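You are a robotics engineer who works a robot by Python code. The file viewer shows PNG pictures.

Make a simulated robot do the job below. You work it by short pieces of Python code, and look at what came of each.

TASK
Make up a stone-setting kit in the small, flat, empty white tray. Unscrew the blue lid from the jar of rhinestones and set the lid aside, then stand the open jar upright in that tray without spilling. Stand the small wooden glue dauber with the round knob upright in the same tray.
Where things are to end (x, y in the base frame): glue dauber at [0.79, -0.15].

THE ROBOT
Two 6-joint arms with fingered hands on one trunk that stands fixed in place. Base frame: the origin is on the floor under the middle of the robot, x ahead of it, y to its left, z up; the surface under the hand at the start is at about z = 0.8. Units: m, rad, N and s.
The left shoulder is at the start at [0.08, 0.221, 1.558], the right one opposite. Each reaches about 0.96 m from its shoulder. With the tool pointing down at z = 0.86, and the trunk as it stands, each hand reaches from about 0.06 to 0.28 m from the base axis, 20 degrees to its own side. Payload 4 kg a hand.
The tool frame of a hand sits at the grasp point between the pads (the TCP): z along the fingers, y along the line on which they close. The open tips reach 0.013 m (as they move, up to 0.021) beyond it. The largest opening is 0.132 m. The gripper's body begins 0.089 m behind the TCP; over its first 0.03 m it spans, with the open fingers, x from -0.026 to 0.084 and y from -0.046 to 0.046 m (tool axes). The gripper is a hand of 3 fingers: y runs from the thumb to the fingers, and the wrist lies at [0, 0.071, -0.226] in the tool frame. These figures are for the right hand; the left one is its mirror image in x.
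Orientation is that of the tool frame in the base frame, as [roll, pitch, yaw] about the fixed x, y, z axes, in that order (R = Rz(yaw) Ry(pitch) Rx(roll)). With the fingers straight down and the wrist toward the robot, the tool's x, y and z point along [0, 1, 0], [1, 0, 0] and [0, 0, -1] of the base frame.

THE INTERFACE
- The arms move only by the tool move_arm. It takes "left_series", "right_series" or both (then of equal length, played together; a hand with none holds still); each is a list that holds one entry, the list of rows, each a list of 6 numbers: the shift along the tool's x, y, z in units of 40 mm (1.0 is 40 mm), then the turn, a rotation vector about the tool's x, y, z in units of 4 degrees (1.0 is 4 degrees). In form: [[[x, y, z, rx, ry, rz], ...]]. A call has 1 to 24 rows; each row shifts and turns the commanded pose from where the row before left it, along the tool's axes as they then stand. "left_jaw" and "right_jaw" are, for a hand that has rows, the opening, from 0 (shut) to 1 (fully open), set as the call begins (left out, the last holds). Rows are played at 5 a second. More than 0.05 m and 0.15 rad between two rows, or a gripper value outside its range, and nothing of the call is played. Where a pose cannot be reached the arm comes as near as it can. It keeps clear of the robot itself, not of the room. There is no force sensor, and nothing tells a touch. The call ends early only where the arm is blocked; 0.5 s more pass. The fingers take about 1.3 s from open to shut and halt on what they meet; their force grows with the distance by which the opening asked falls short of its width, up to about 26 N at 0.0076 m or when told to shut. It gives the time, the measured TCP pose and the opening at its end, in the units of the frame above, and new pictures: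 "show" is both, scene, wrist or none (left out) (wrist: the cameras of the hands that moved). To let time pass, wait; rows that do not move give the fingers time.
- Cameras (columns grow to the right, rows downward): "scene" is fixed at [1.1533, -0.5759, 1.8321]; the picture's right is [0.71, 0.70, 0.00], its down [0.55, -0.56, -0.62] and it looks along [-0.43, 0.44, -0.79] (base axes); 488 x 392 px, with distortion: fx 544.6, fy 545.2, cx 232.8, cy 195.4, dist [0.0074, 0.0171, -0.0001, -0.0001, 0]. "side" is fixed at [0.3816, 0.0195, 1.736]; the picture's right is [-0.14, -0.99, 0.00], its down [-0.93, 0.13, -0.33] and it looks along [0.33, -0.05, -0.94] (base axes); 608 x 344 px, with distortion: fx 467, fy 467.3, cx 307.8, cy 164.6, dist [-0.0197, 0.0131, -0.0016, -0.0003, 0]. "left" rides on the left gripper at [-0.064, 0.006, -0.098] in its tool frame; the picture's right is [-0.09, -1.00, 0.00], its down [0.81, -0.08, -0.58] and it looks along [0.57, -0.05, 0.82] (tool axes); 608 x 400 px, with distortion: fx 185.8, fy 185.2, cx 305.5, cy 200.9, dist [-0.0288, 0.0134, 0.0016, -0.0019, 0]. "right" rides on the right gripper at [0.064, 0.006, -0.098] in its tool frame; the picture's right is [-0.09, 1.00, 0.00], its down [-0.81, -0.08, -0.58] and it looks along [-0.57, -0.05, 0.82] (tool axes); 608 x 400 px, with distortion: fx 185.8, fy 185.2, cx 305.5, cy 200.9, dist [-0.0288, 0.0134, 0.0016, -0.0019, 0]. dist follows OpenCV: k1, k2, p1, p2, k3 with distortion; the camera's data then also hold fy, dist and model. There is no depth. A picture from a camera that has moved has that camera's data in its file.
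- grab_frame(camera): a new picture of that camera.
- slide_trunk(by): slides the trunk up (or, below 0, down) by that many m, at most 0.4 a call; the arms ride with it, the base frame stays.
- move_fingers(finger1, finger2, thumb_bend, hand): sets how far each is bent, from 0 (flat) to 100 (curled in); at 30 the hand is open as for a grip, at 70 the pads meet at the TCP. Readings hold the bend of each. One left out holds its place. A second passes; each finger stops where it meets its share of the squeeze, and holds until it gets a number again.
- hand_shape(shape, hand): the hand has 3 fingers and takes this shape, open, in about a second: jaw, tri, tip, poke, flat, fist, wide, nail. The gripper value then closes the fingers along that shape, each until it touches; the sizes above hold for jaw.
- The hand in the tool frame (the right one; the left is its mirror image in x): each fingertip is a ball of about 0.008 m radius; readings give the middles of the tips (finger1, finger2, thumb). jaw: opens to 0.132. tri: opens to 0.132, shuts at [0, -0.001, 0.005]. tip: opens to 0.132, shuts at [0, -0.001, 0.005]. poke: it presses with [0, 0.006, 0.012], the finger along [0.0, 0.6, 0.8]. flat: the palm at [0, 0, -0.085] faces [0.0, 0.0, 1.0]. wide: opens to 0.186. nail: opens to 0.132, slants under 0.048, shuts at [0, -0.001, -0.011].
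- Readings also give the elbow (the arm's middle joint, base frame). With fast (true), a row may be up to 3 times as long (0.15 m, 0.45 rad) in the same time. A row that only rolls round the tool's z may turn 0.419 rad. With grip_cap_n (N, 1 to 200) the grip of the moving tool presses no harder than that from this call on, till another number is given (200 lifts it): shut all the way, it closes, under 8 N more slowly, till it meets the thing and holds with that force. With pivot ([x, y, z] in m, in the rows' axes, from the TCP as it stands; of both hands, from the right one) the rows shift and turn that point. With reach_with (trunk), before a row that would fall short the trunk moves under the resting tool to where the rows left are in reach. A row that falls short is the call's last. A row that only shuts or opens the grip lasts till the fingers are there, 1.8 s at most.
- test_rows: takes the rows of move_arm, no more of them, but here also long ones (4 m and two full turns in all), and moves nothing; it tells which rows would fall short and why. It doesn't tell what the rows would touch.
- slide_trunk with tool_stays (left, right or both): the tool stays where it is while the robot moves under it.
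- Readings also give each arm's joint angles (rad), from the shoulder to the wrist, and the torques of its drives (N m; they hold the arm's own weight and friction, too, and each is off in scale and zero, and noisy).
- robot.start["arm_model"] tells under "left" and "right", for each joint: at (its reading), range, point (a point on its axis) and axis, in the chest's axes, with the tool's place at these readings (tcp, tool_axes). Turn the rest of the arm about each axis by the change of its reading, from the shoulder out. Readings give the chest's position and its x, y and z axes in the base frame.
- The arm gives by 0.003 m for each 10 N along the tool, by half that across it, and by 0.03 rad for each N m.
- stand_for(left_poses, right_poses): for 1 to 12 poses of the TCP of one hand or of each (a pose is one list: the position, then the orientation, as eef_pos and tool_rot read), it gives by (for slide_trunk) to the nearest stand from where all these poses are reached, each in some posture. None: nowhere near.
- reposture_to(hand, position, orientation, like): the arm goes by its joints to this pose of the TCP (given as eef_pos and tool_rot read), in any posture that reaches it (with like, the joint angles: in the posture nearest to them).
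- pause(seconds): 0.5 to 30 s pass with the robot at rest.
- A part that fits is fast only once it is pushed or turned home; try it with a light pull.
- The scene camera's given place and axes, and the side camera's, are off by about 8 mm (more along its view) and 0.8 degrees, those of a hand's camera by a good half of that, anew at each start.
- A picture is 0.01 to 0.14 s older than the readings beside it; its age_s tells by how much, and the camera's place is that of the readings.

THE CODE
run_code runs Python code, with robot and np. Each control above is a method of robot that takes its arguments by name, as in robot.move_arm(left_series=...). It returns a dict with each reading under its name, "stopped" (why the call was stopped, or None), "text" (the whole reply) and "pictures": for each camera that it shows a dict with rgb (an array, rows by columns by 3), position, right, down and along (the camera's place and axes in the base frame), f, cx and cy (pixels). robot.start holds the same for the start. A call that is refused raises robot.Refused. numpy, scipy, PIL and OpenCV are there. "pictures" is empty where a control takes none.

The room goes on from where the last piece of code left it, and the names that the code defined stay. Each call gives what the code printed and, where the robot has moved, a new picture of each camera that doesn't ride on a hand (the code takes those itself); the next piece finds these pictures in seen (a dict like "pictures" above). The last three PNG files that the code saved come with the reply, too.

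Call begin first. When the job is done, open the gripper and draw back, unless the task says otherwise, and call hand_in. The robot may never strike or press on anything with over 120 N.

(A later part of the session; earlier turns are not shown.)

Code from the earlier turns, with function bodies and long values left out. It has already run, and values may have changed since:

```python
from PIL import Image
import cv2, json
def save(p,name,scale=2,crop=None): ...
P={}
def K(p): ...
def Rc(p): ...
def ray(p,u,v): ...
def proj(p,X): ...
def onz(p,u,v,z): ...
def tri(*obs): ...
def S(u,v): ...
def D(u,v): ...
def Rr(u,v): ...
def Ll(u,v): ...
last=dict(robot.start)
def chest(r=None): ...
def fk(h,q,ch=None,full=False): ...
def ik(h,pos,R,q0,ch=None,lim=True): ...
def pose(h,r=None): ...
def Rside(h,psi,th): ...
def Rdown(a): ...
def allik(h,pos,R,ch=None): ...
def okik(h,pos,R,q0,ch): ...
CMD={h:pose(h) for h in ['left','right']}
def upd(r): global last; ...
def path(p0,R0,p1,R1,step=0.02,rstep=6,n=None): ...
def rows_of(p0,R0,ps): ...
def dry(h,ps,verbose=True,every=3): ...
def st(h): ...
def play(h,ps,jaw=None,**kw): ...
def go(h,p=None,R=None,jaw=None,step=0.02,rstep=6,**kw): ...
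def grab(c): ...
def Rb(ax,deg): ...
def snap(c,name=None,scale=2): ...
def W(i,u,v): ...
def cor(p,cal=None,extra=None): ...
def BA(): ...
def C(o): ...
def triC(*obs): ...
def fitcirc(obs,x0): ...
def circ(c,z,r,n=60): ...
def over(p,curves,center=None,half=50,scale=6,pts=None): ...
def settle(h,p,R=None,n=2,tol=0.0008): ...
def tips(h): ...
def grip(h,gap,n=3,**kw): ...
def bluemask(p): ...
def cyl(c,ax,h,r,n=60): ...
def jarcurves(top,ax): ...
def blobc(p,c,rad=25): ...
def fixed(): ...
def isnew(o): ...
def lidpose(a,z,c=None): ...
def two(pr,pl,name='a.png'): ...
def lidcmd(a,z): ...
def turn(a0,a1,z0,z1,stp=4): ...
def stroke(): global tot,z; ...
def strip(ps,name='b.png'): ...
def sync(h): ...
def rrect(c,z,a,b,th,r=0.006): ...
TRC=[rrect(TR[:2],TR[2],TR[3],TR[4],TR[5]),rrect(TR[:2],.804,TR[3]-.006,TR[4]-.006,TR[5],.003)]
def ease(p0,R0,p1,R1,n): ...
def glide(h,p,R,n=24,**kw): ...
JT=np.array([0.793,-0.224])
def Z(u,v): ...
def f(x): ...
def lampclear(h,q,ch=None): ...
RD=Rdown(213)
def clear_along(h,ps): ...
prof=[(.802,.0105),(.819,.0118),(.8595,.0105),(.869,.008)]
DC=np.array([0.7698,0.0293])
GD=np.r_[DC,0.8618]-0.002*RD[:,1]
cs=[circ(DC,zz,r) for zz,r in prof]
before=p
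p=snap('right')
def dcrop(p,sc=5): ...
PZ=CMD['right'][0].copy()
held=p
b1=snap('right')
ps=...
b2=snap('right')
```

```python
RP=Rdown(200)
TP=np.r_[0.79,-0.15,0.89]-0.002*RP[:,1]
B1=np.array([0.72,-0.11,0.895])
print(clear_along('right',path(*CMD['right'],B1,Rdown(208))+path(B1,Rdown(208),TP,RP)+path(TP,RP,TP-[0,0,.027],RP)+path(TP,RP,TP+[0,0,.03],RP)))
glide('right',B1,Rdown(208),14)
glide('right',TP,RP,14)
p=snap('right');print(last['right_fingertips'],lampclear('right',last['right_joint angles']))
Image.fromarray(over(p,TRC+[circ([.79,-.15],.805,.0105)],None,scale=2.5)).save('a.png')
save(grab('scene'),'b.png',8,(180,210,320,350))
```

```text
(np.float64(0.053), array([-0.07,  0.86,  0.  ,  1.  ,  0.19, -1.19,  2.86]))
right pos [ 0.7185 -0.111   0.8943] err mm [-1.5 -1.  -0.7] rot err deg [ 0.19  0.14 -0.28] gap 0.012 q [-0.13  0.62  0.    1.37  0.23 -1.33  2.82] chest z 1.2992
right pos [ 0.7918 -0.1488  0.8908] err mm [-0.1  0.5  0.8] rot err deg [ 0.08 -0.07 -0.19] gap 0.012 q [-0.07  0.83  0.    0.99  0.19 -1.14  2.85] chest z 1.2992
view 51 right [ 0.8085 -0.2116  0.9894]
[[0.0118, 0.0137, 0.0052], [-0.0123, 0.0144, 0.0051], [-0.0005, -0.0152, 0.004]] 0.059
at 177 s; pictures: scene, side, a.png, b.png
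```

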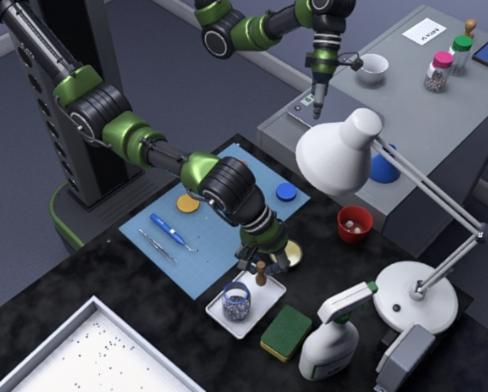

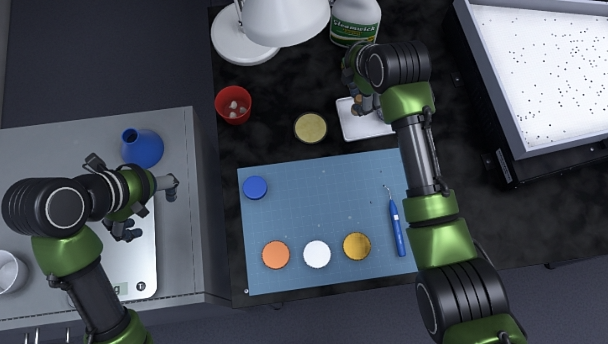

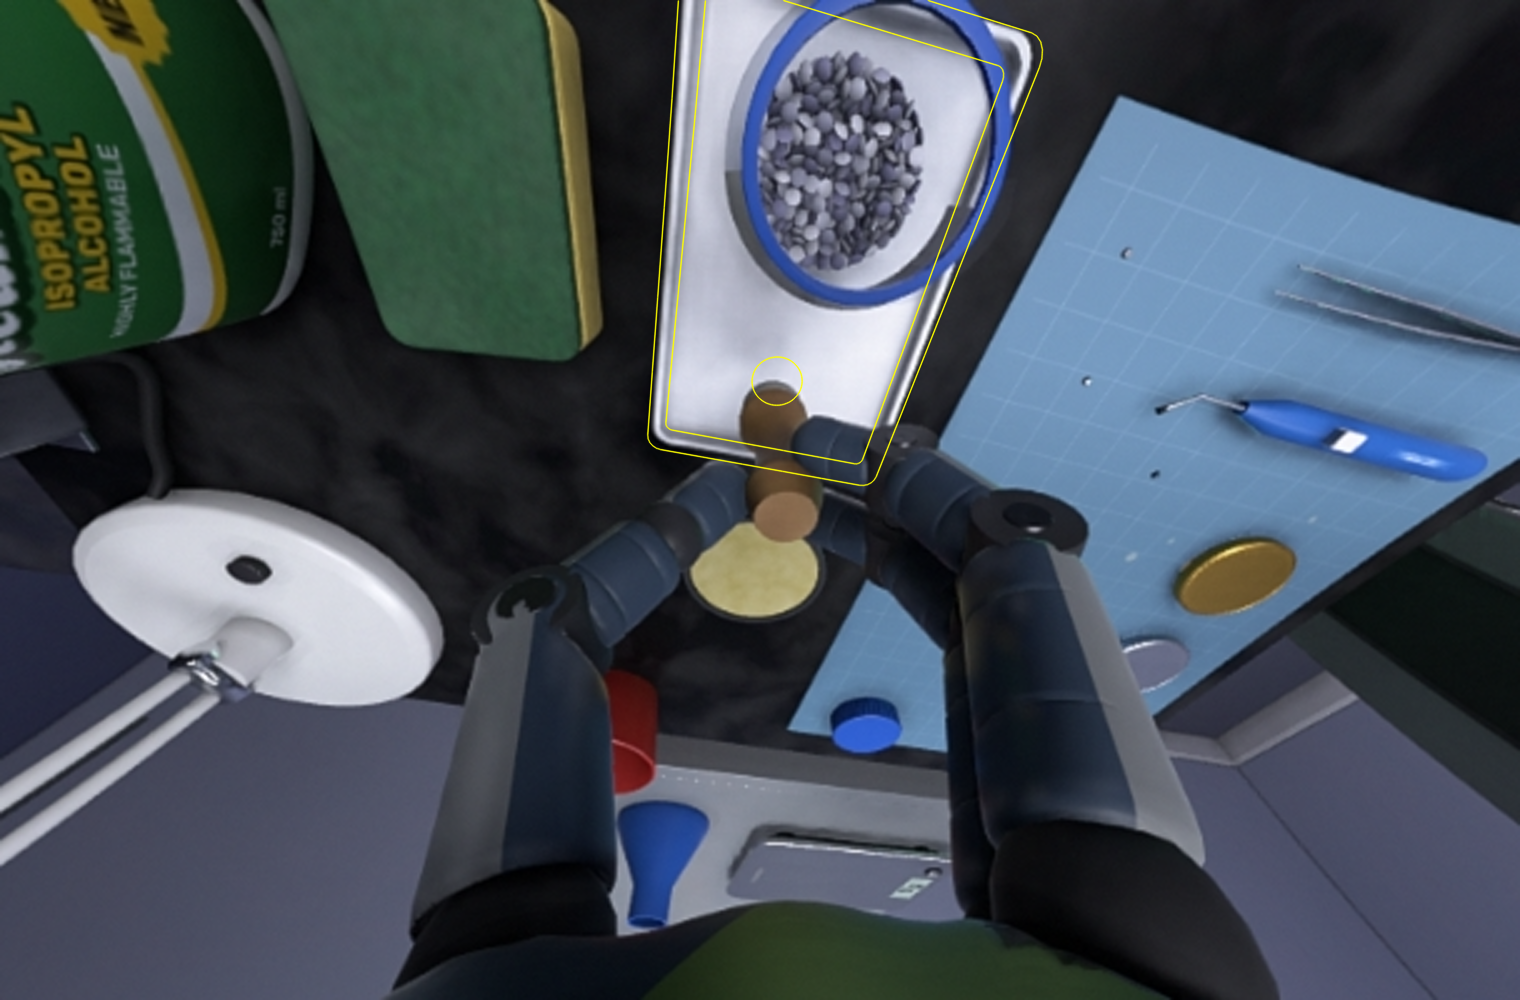

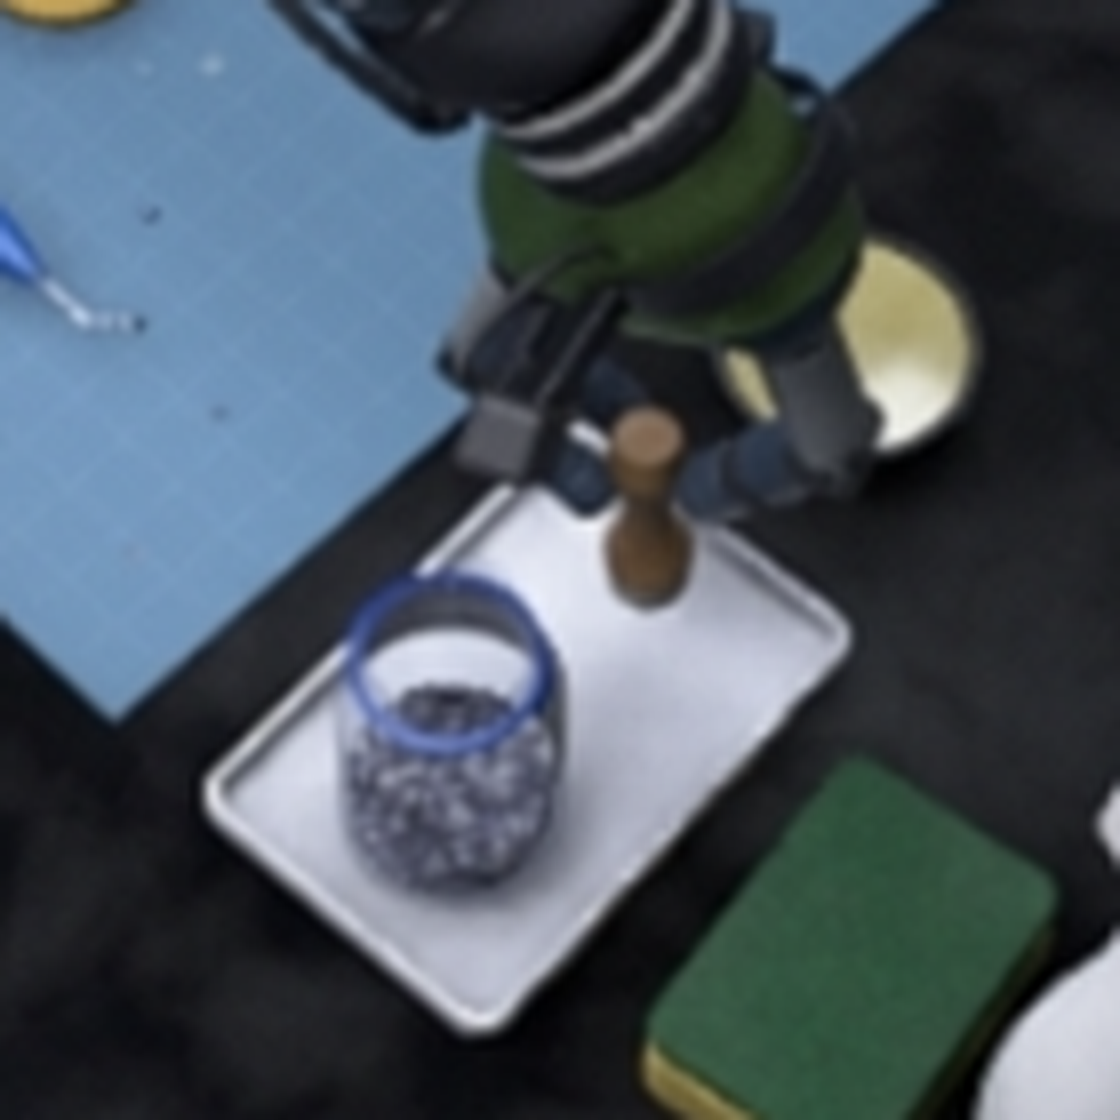

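```python
glide('right',np.r_[TP[:2],0.869],RP,8);ims=[snap('right')];print(last['right_joint torques'])
T0=np.array(last['right_joint torques'])
for zz in (0.8665,0.865,0.8637):
    glide('right',np.r_[TP[:2],zz],RP,3);print(last['right_joint torques'],last['right_fingertips']);ims.append(snap('right'))
    if T0[1]-last['right_joint torques'][1]>2.0: break
Image.fromarray(np.hstack([dcrop(q,4) for q in ims])).save('a.png')
save(grab('scene'),'b.png',8,(180,210,320,350))
```

```text
right pos [ 0.7928 -0.1477  0.8695] err mm [0.9 1.6 0.5] rot err deg [ 0.08 -0.07 -0.19] gap 0.012 q [-0.07  0.82  0.    0.94  0.2  -1.08  2.84] chest z 1.2992
view 52 right [ 0.8088 -0.2124  0.9685]
[0.67, 23.3, 1.03, 7.85, -0.22, 0.69, 0.27]
right pos [ 0.7908 -0.1511  0.8675] err mm [-1.1 -1.8  1. ] rot err deg [ 0.16 -0.1   0.33] gap 0.012 q [-0.07  0.82  0.    0.94  0.21 -1.08  2.82] chest z 1.2992
[0.94, 22.76, 1.11, 7.84, -0.25, 0.5, 0.3] [[0.0118, 0.0137, 0.0052], [-0.0123, 0.0144, 0.0051], [-0.0005, -0.0152, 0.004]]
view 53 right [ 0.8078 -0.2127  0.9645]
right pos [ 0.7928 -0.1486  0.8641] err mm [ 0.9  0.7 -0.9] rot err deg [-0.47  0.11 -0.02] gap 0.012 q [-0.08  0.82  0.    0.92  0.19 -1.07  2.83] chest z 1.2992
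[0.25, 22.35, 1.21, 8.04, -0.3, 0.57, 0.32] [[0.0118, 0.0137, 0.0052], [-0.0123, 0.0144, 0.0051], [0.0002, -0.0142, 0.0046]]
view 54 right [ 0.8095 -0.2105  0.9638]
right pos [ 0.7911 -0.1487  0.8631] err mm [-0.8  0.6 -0.6] rot err deg [-0.09 -0.25  0.04] gap 0.012 q [-0.08  0.81  0.    0.93  0.2  -1.07  2.83] chest z 1.2992
[0.62, 21.35, 1.23, 7.48, -0.3, 0.3, 0.31] [[0.0118, 0.0137, 0.0052], [-0.0123, 0.0144, 0.0051], [0.0002, -0.0142, 0.0046]]
view 55 right [ 0.8076 -0.2121  0.963 ]
at 183 s; pictures: scene, side, a.png, b.png
```

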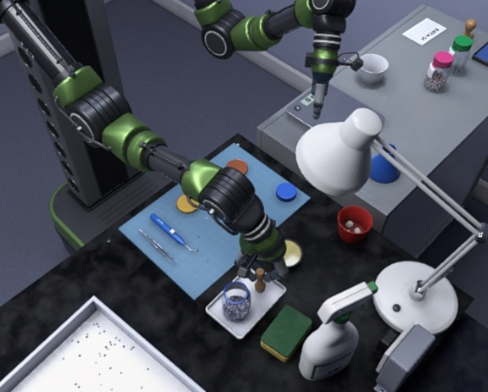

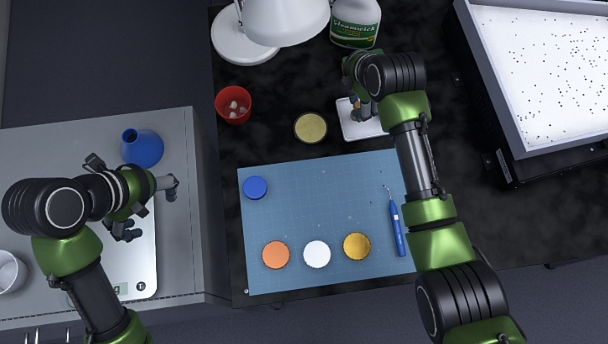

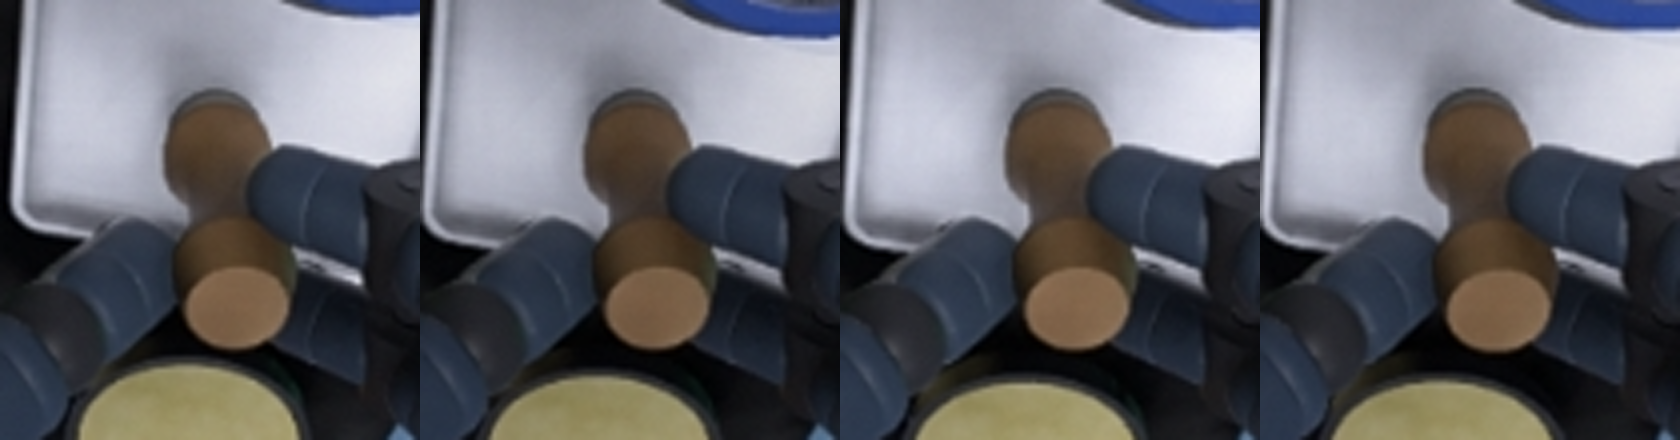

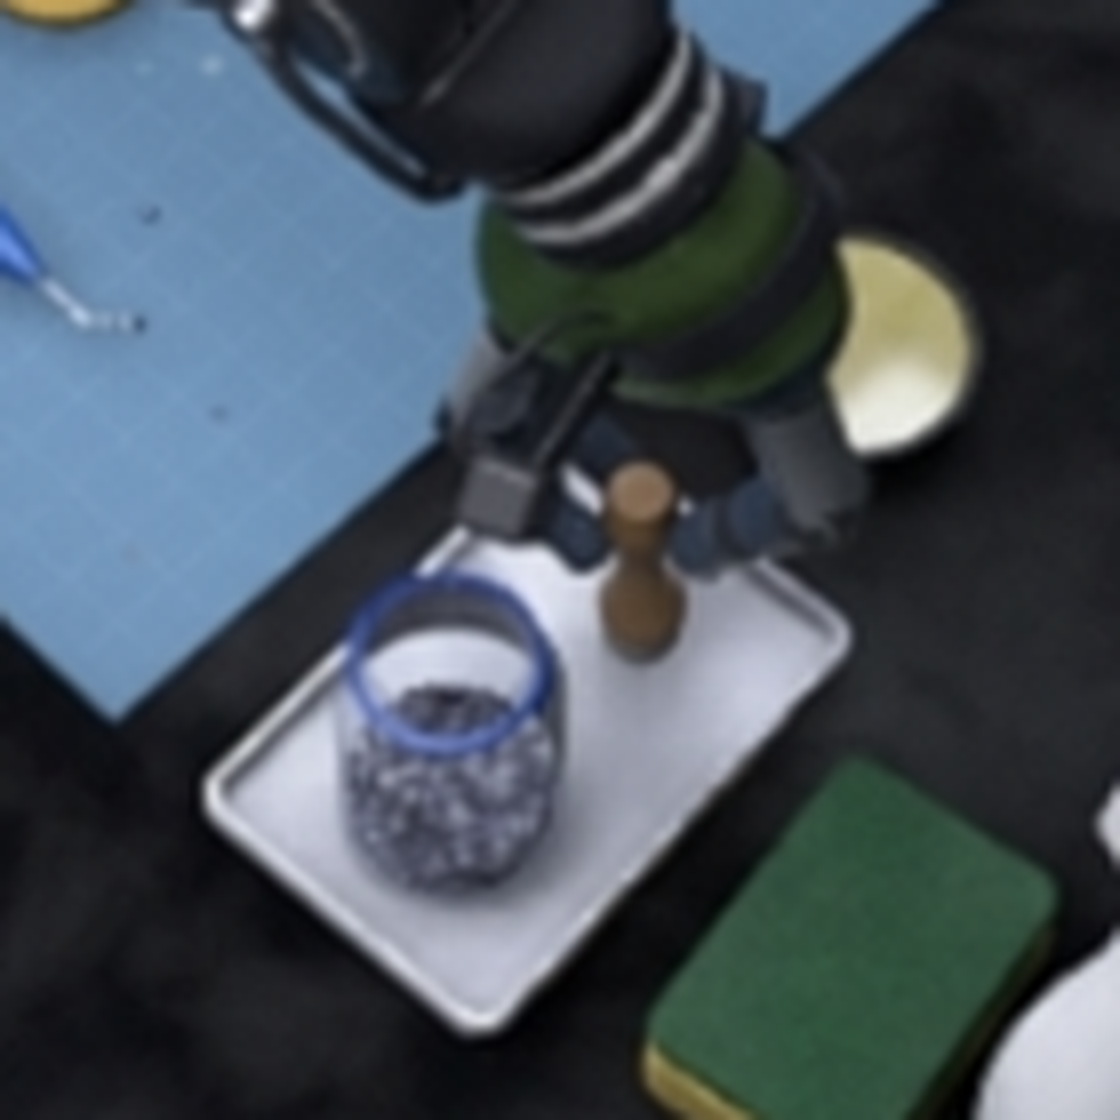

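```python
ims=[ims[-1]]
grip('right',0.016,n=4);ims.append(snap('right'))
grip('right',0.023,n=3)
grip('right',0.046,n=4);ims.append(snap('right'))
Image.fromarray(np.hstack([dcrop(q,5) for q in ims])).save('a.png')
save(grab('scene'),'b.png',8,(180,210,320,350))
```

```text
right pos [ 0.7913 -0.149   0.863 ] err mm [ 0.2 -0.3 -0.1] rot err deg [0. 0. 0.] gap 0.0163 q [-0.07  0.81  0.    0.93  0.2  -1.07  2.83] chest z 1.2992
  tips [[0.0117, 0.0156, 0.0052], [-0.0121, 0.0154, 0.0044], [0.0005, -0.0163, 0.0043]] [65.0, 66.0, 65.0]
view 56 right [ 0.8078 -0.2122  0.9629]
right pos [ 0.7912 -0.1488  0.8631] err mm [ 0.1 -0.1  0. ] rot err deg [0. 0. 0.] gap 0.024 q [-0.08  0.81  0.    0.93  0.2  -1.07  2.83] chest z 1.2992
  tips [[0.0125, 0.0191, 0.0045], [-0.0117, 0.0185, 0.0053], [0.0001, -0.0205, 0.0043]] [63.0, 63.0, 63.0]
right pos [ 0.7912 -0.1489  0.8631] err mm [ 0.1 -0.2  0. ] rot err deg [0. 0. 0.] gap 0.0467 q [-0.08  0.81  0.    0.93  0.2  -1.07  2.83] chest z 1.2992
  tips [[0.0117, 0.0301, 0.0046], [-0.0122, 0.0314, 0.0051], [-0.0007, -0.0321, 0.0039]] [56.0, 56.0, 55.0]
view 57 right [ 0.8078 -0.2122  0.963 ]
at 187 s; pictures: scene, side, a.png, b.png
```

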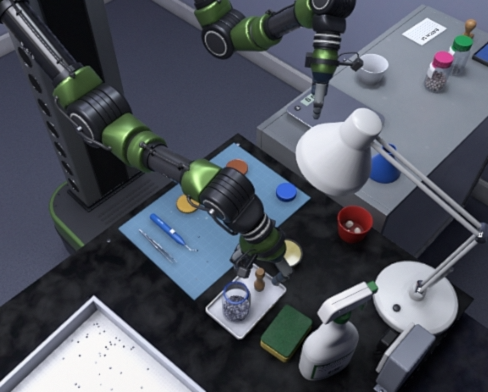

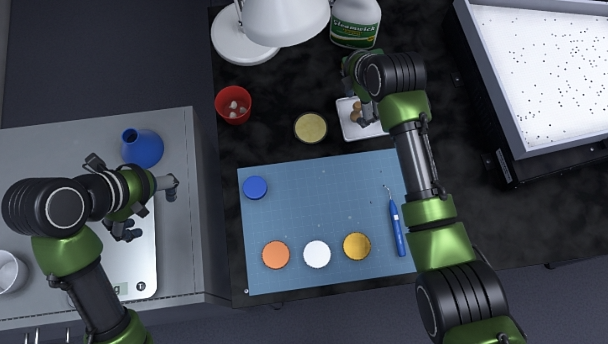

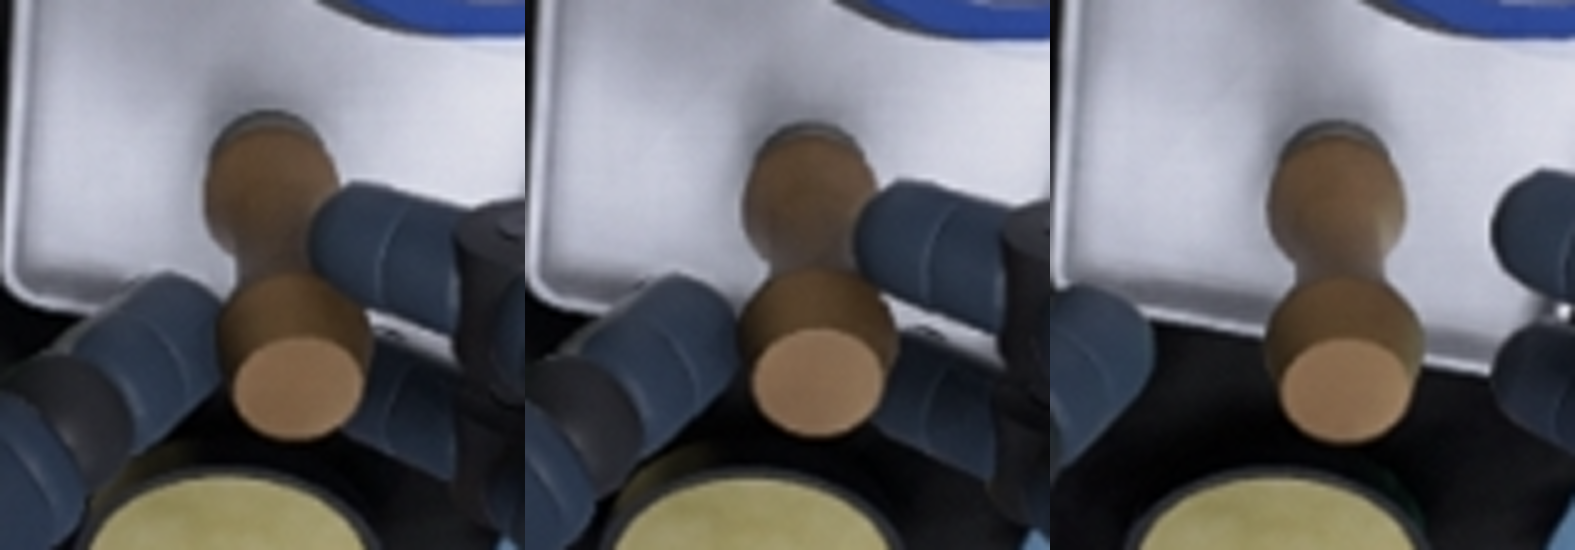

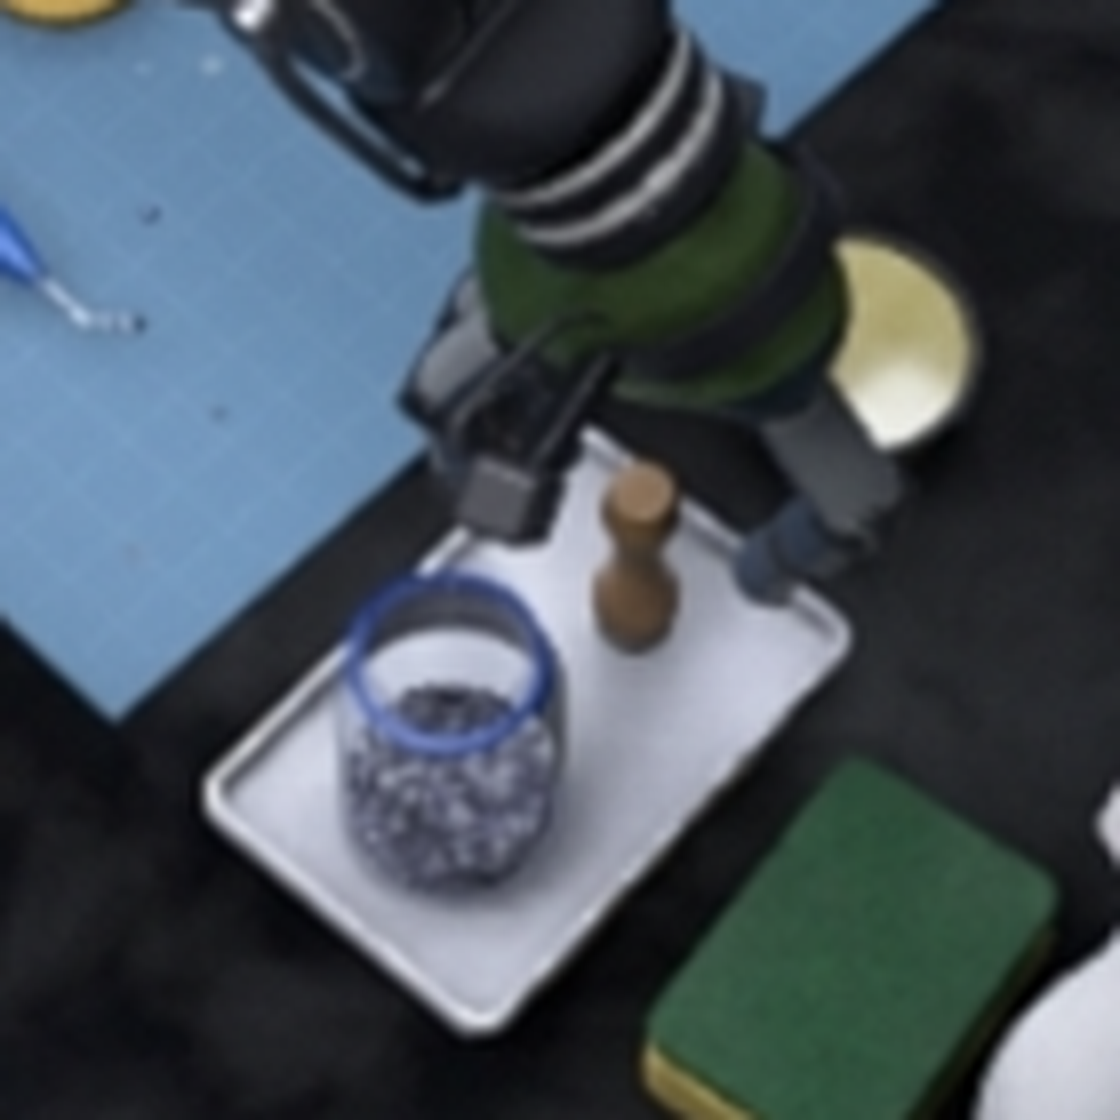

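```python
sync('right');c0=CMD['right'][0].copy()
U=np.r_[c0[:2],0.932];Bk=np.array([0.60,-0.17,0.96])
print(clear_along('right',path(*CMD['right'],U,RP)+path(U,RP,Bk,Rdown(212))))
assert clear_along('right',path(*CMD['right'],U,RP))[0]>0.025
glide('right',U,RP,14);pu=snap('right')
glide('right',Bk,Rdown(212),16)
grip('right',0.10,n=3,grip_cap_n=200);grip('left',0.10,n=3)
upd(robot.pause(seconds=2))
sd,sc=fixed()
prof2=[(.805,.0105),(.822,.0118),(.8625,.0105),(.872,.008)]
cs=[circ([.79,-.15],zz,r) for zz,r in prof2]+[circ(JT,.805,.027),circ(JT,.887,.0245)]+TRC[:1]
Image.fromarray(np.hstack([over(sc,cs,[.79,-.19,.83],55,7),over(sd,cs,[.79,-.19,.83],55,7)])).save('a.png')
Image.fromarray(over(pu,cs,None,scale=2.5)).save('b.png')
Image.fromarray(np.vstack([np.hstack([P['scene']['rgb'],sc['rgb']])])).resize((1708,686),Image.LANCZOS).save('c.png')
```

```text
(np.float64(0.053), array([-0.03,  0.43,  0.  ,  1.92,  0.33, -1.71,  2.77]))
right pos [ 0.7908 -0.1496  0.9311] err mm [-0.4 -0.7 -0.9] rot err deg [ 0.24  0.18 -0.02] gap 0.0467 q [-0.07  0.86  0.    1.06  0.19 -1.24  2.87] chest z 1.2992
view 58 right [ 0.8081 -0.211   1.0304]
right pos [ 0.5992 -0.1705  0.9612] err mm [-0.8 -0.5  1.2] rot err deg [-0.31 -0.15 -0.04] gap 0.0468 q [-0.03  0.42  0.    1.94  0.33 -1.72  2.77] chest z 1.2992
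right pos [ 0.5993 -0.1705  0.9612] err mm [0.1 0.  0. ] rot err deg [-0.03  0.05 -0.  ] gap 0.1001 q [-0.03  0.42  0.    1.94  0.33 -1.72  2.77] chest z 1.2992
  tips [[0.012, 0.0579, 0.0055], [-0.012, 0.057, 0.0063], [0.0001, -0.0592, 0.0043]] [40.0, 40.0, 40.0]
left pos [0.5985 0.2496 0.9492] err mm [-0.6 -0.7 -0.3] rot err deg [0. 0. 0.] gap 0.0999 q [ 0.18  0.47  0.    1.82  0.66 -1.88  2.34] chest z 1.2992
  tips [[-0.0126, 0.0573, 0.0048], [0.0118, 0.0569, 0.0041], [-0.0004, -0.0587, 0.0043]] [40.0, 40.0, 39.0]
at 198 s; pictures: scene, side, a.png, b.png, c.png
```

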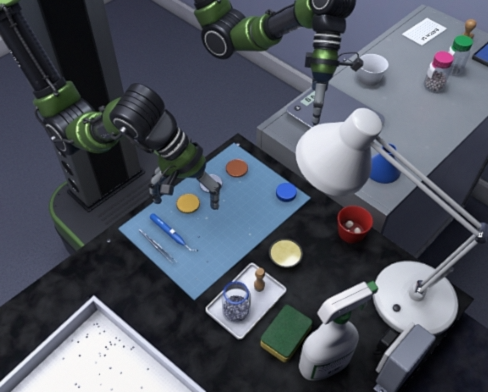

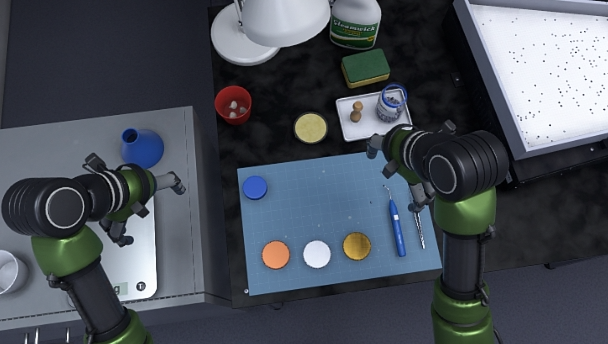

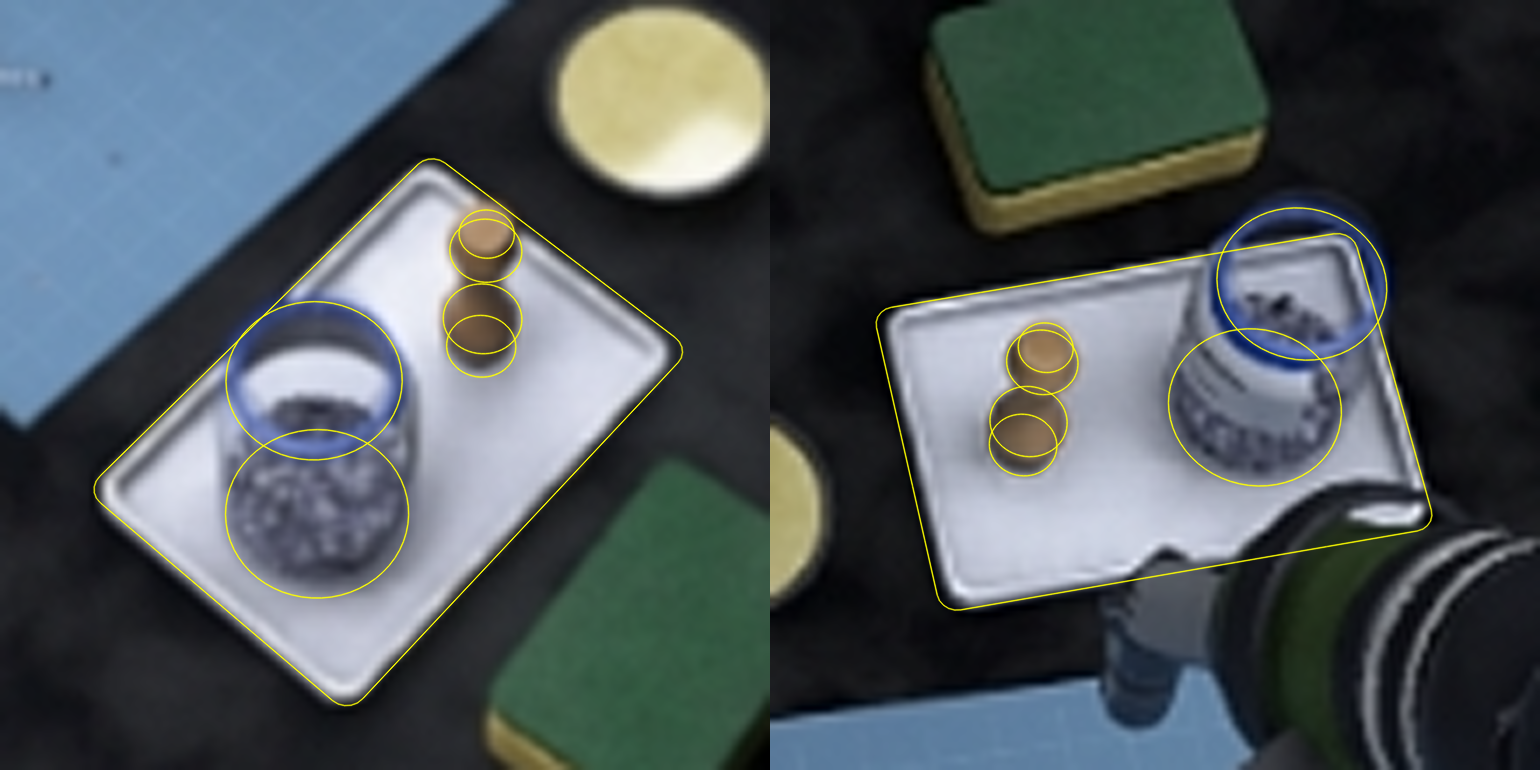

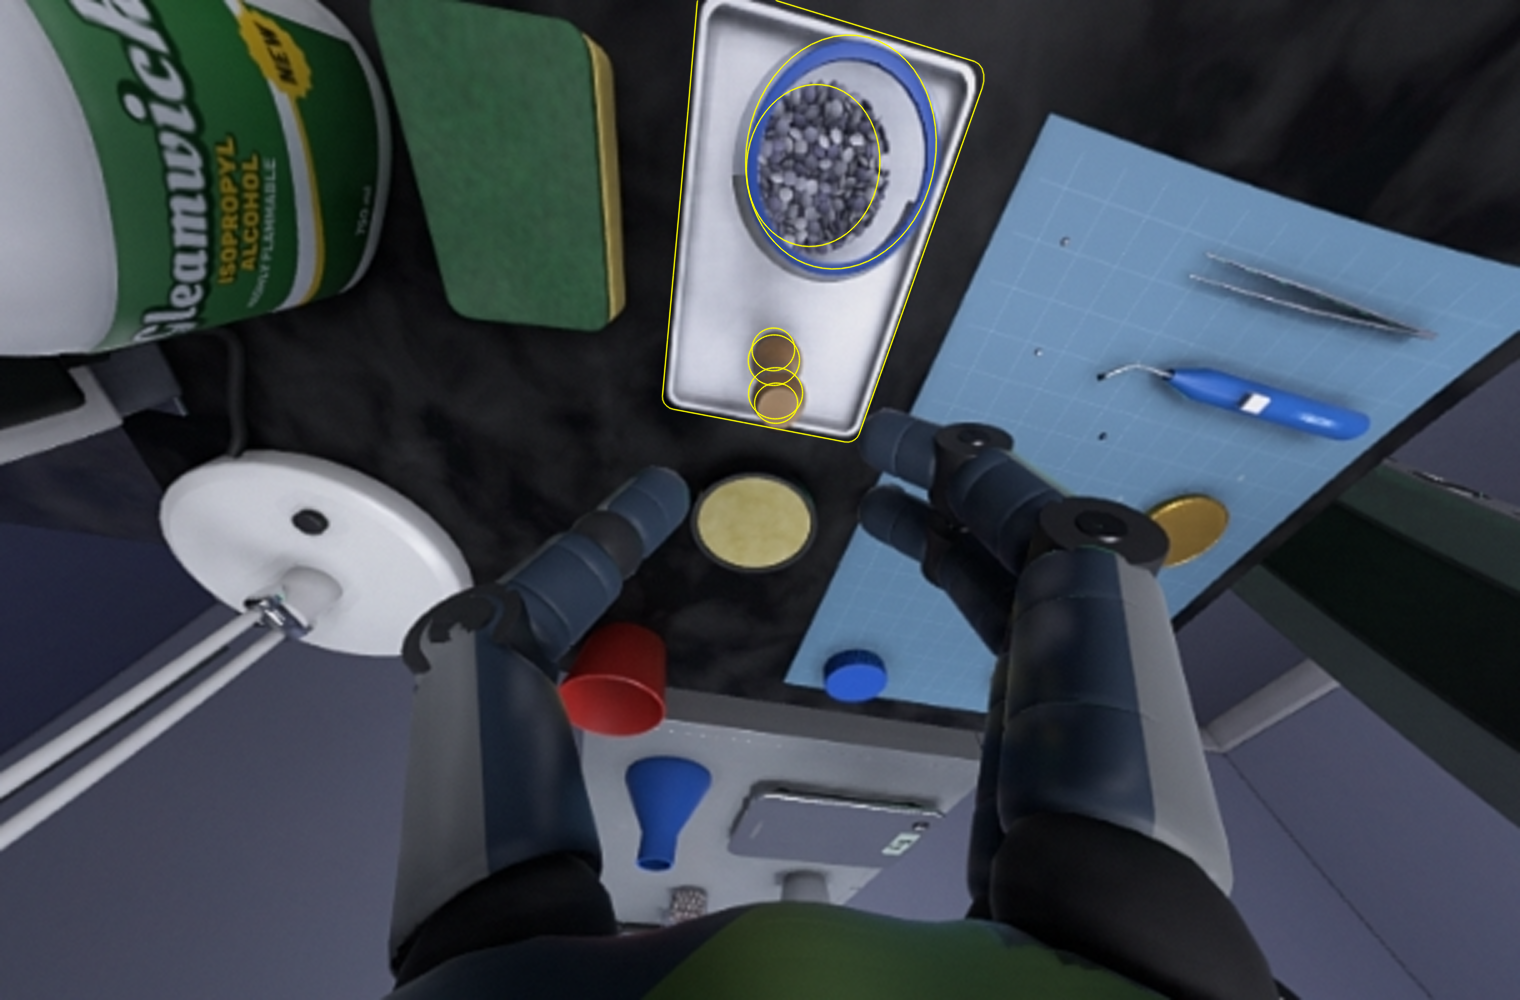

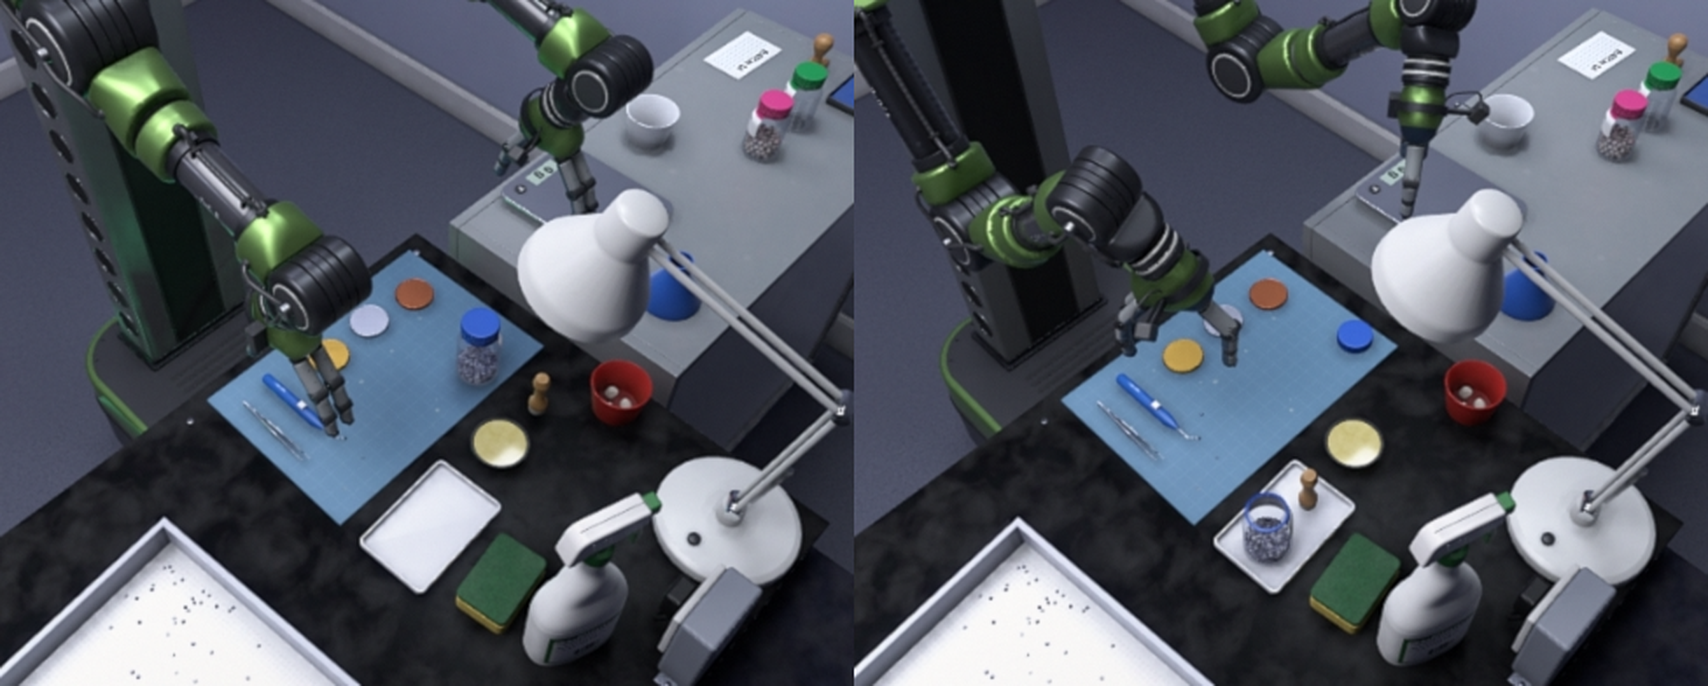

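Request:
hand_in()

```text
Handed in.
```

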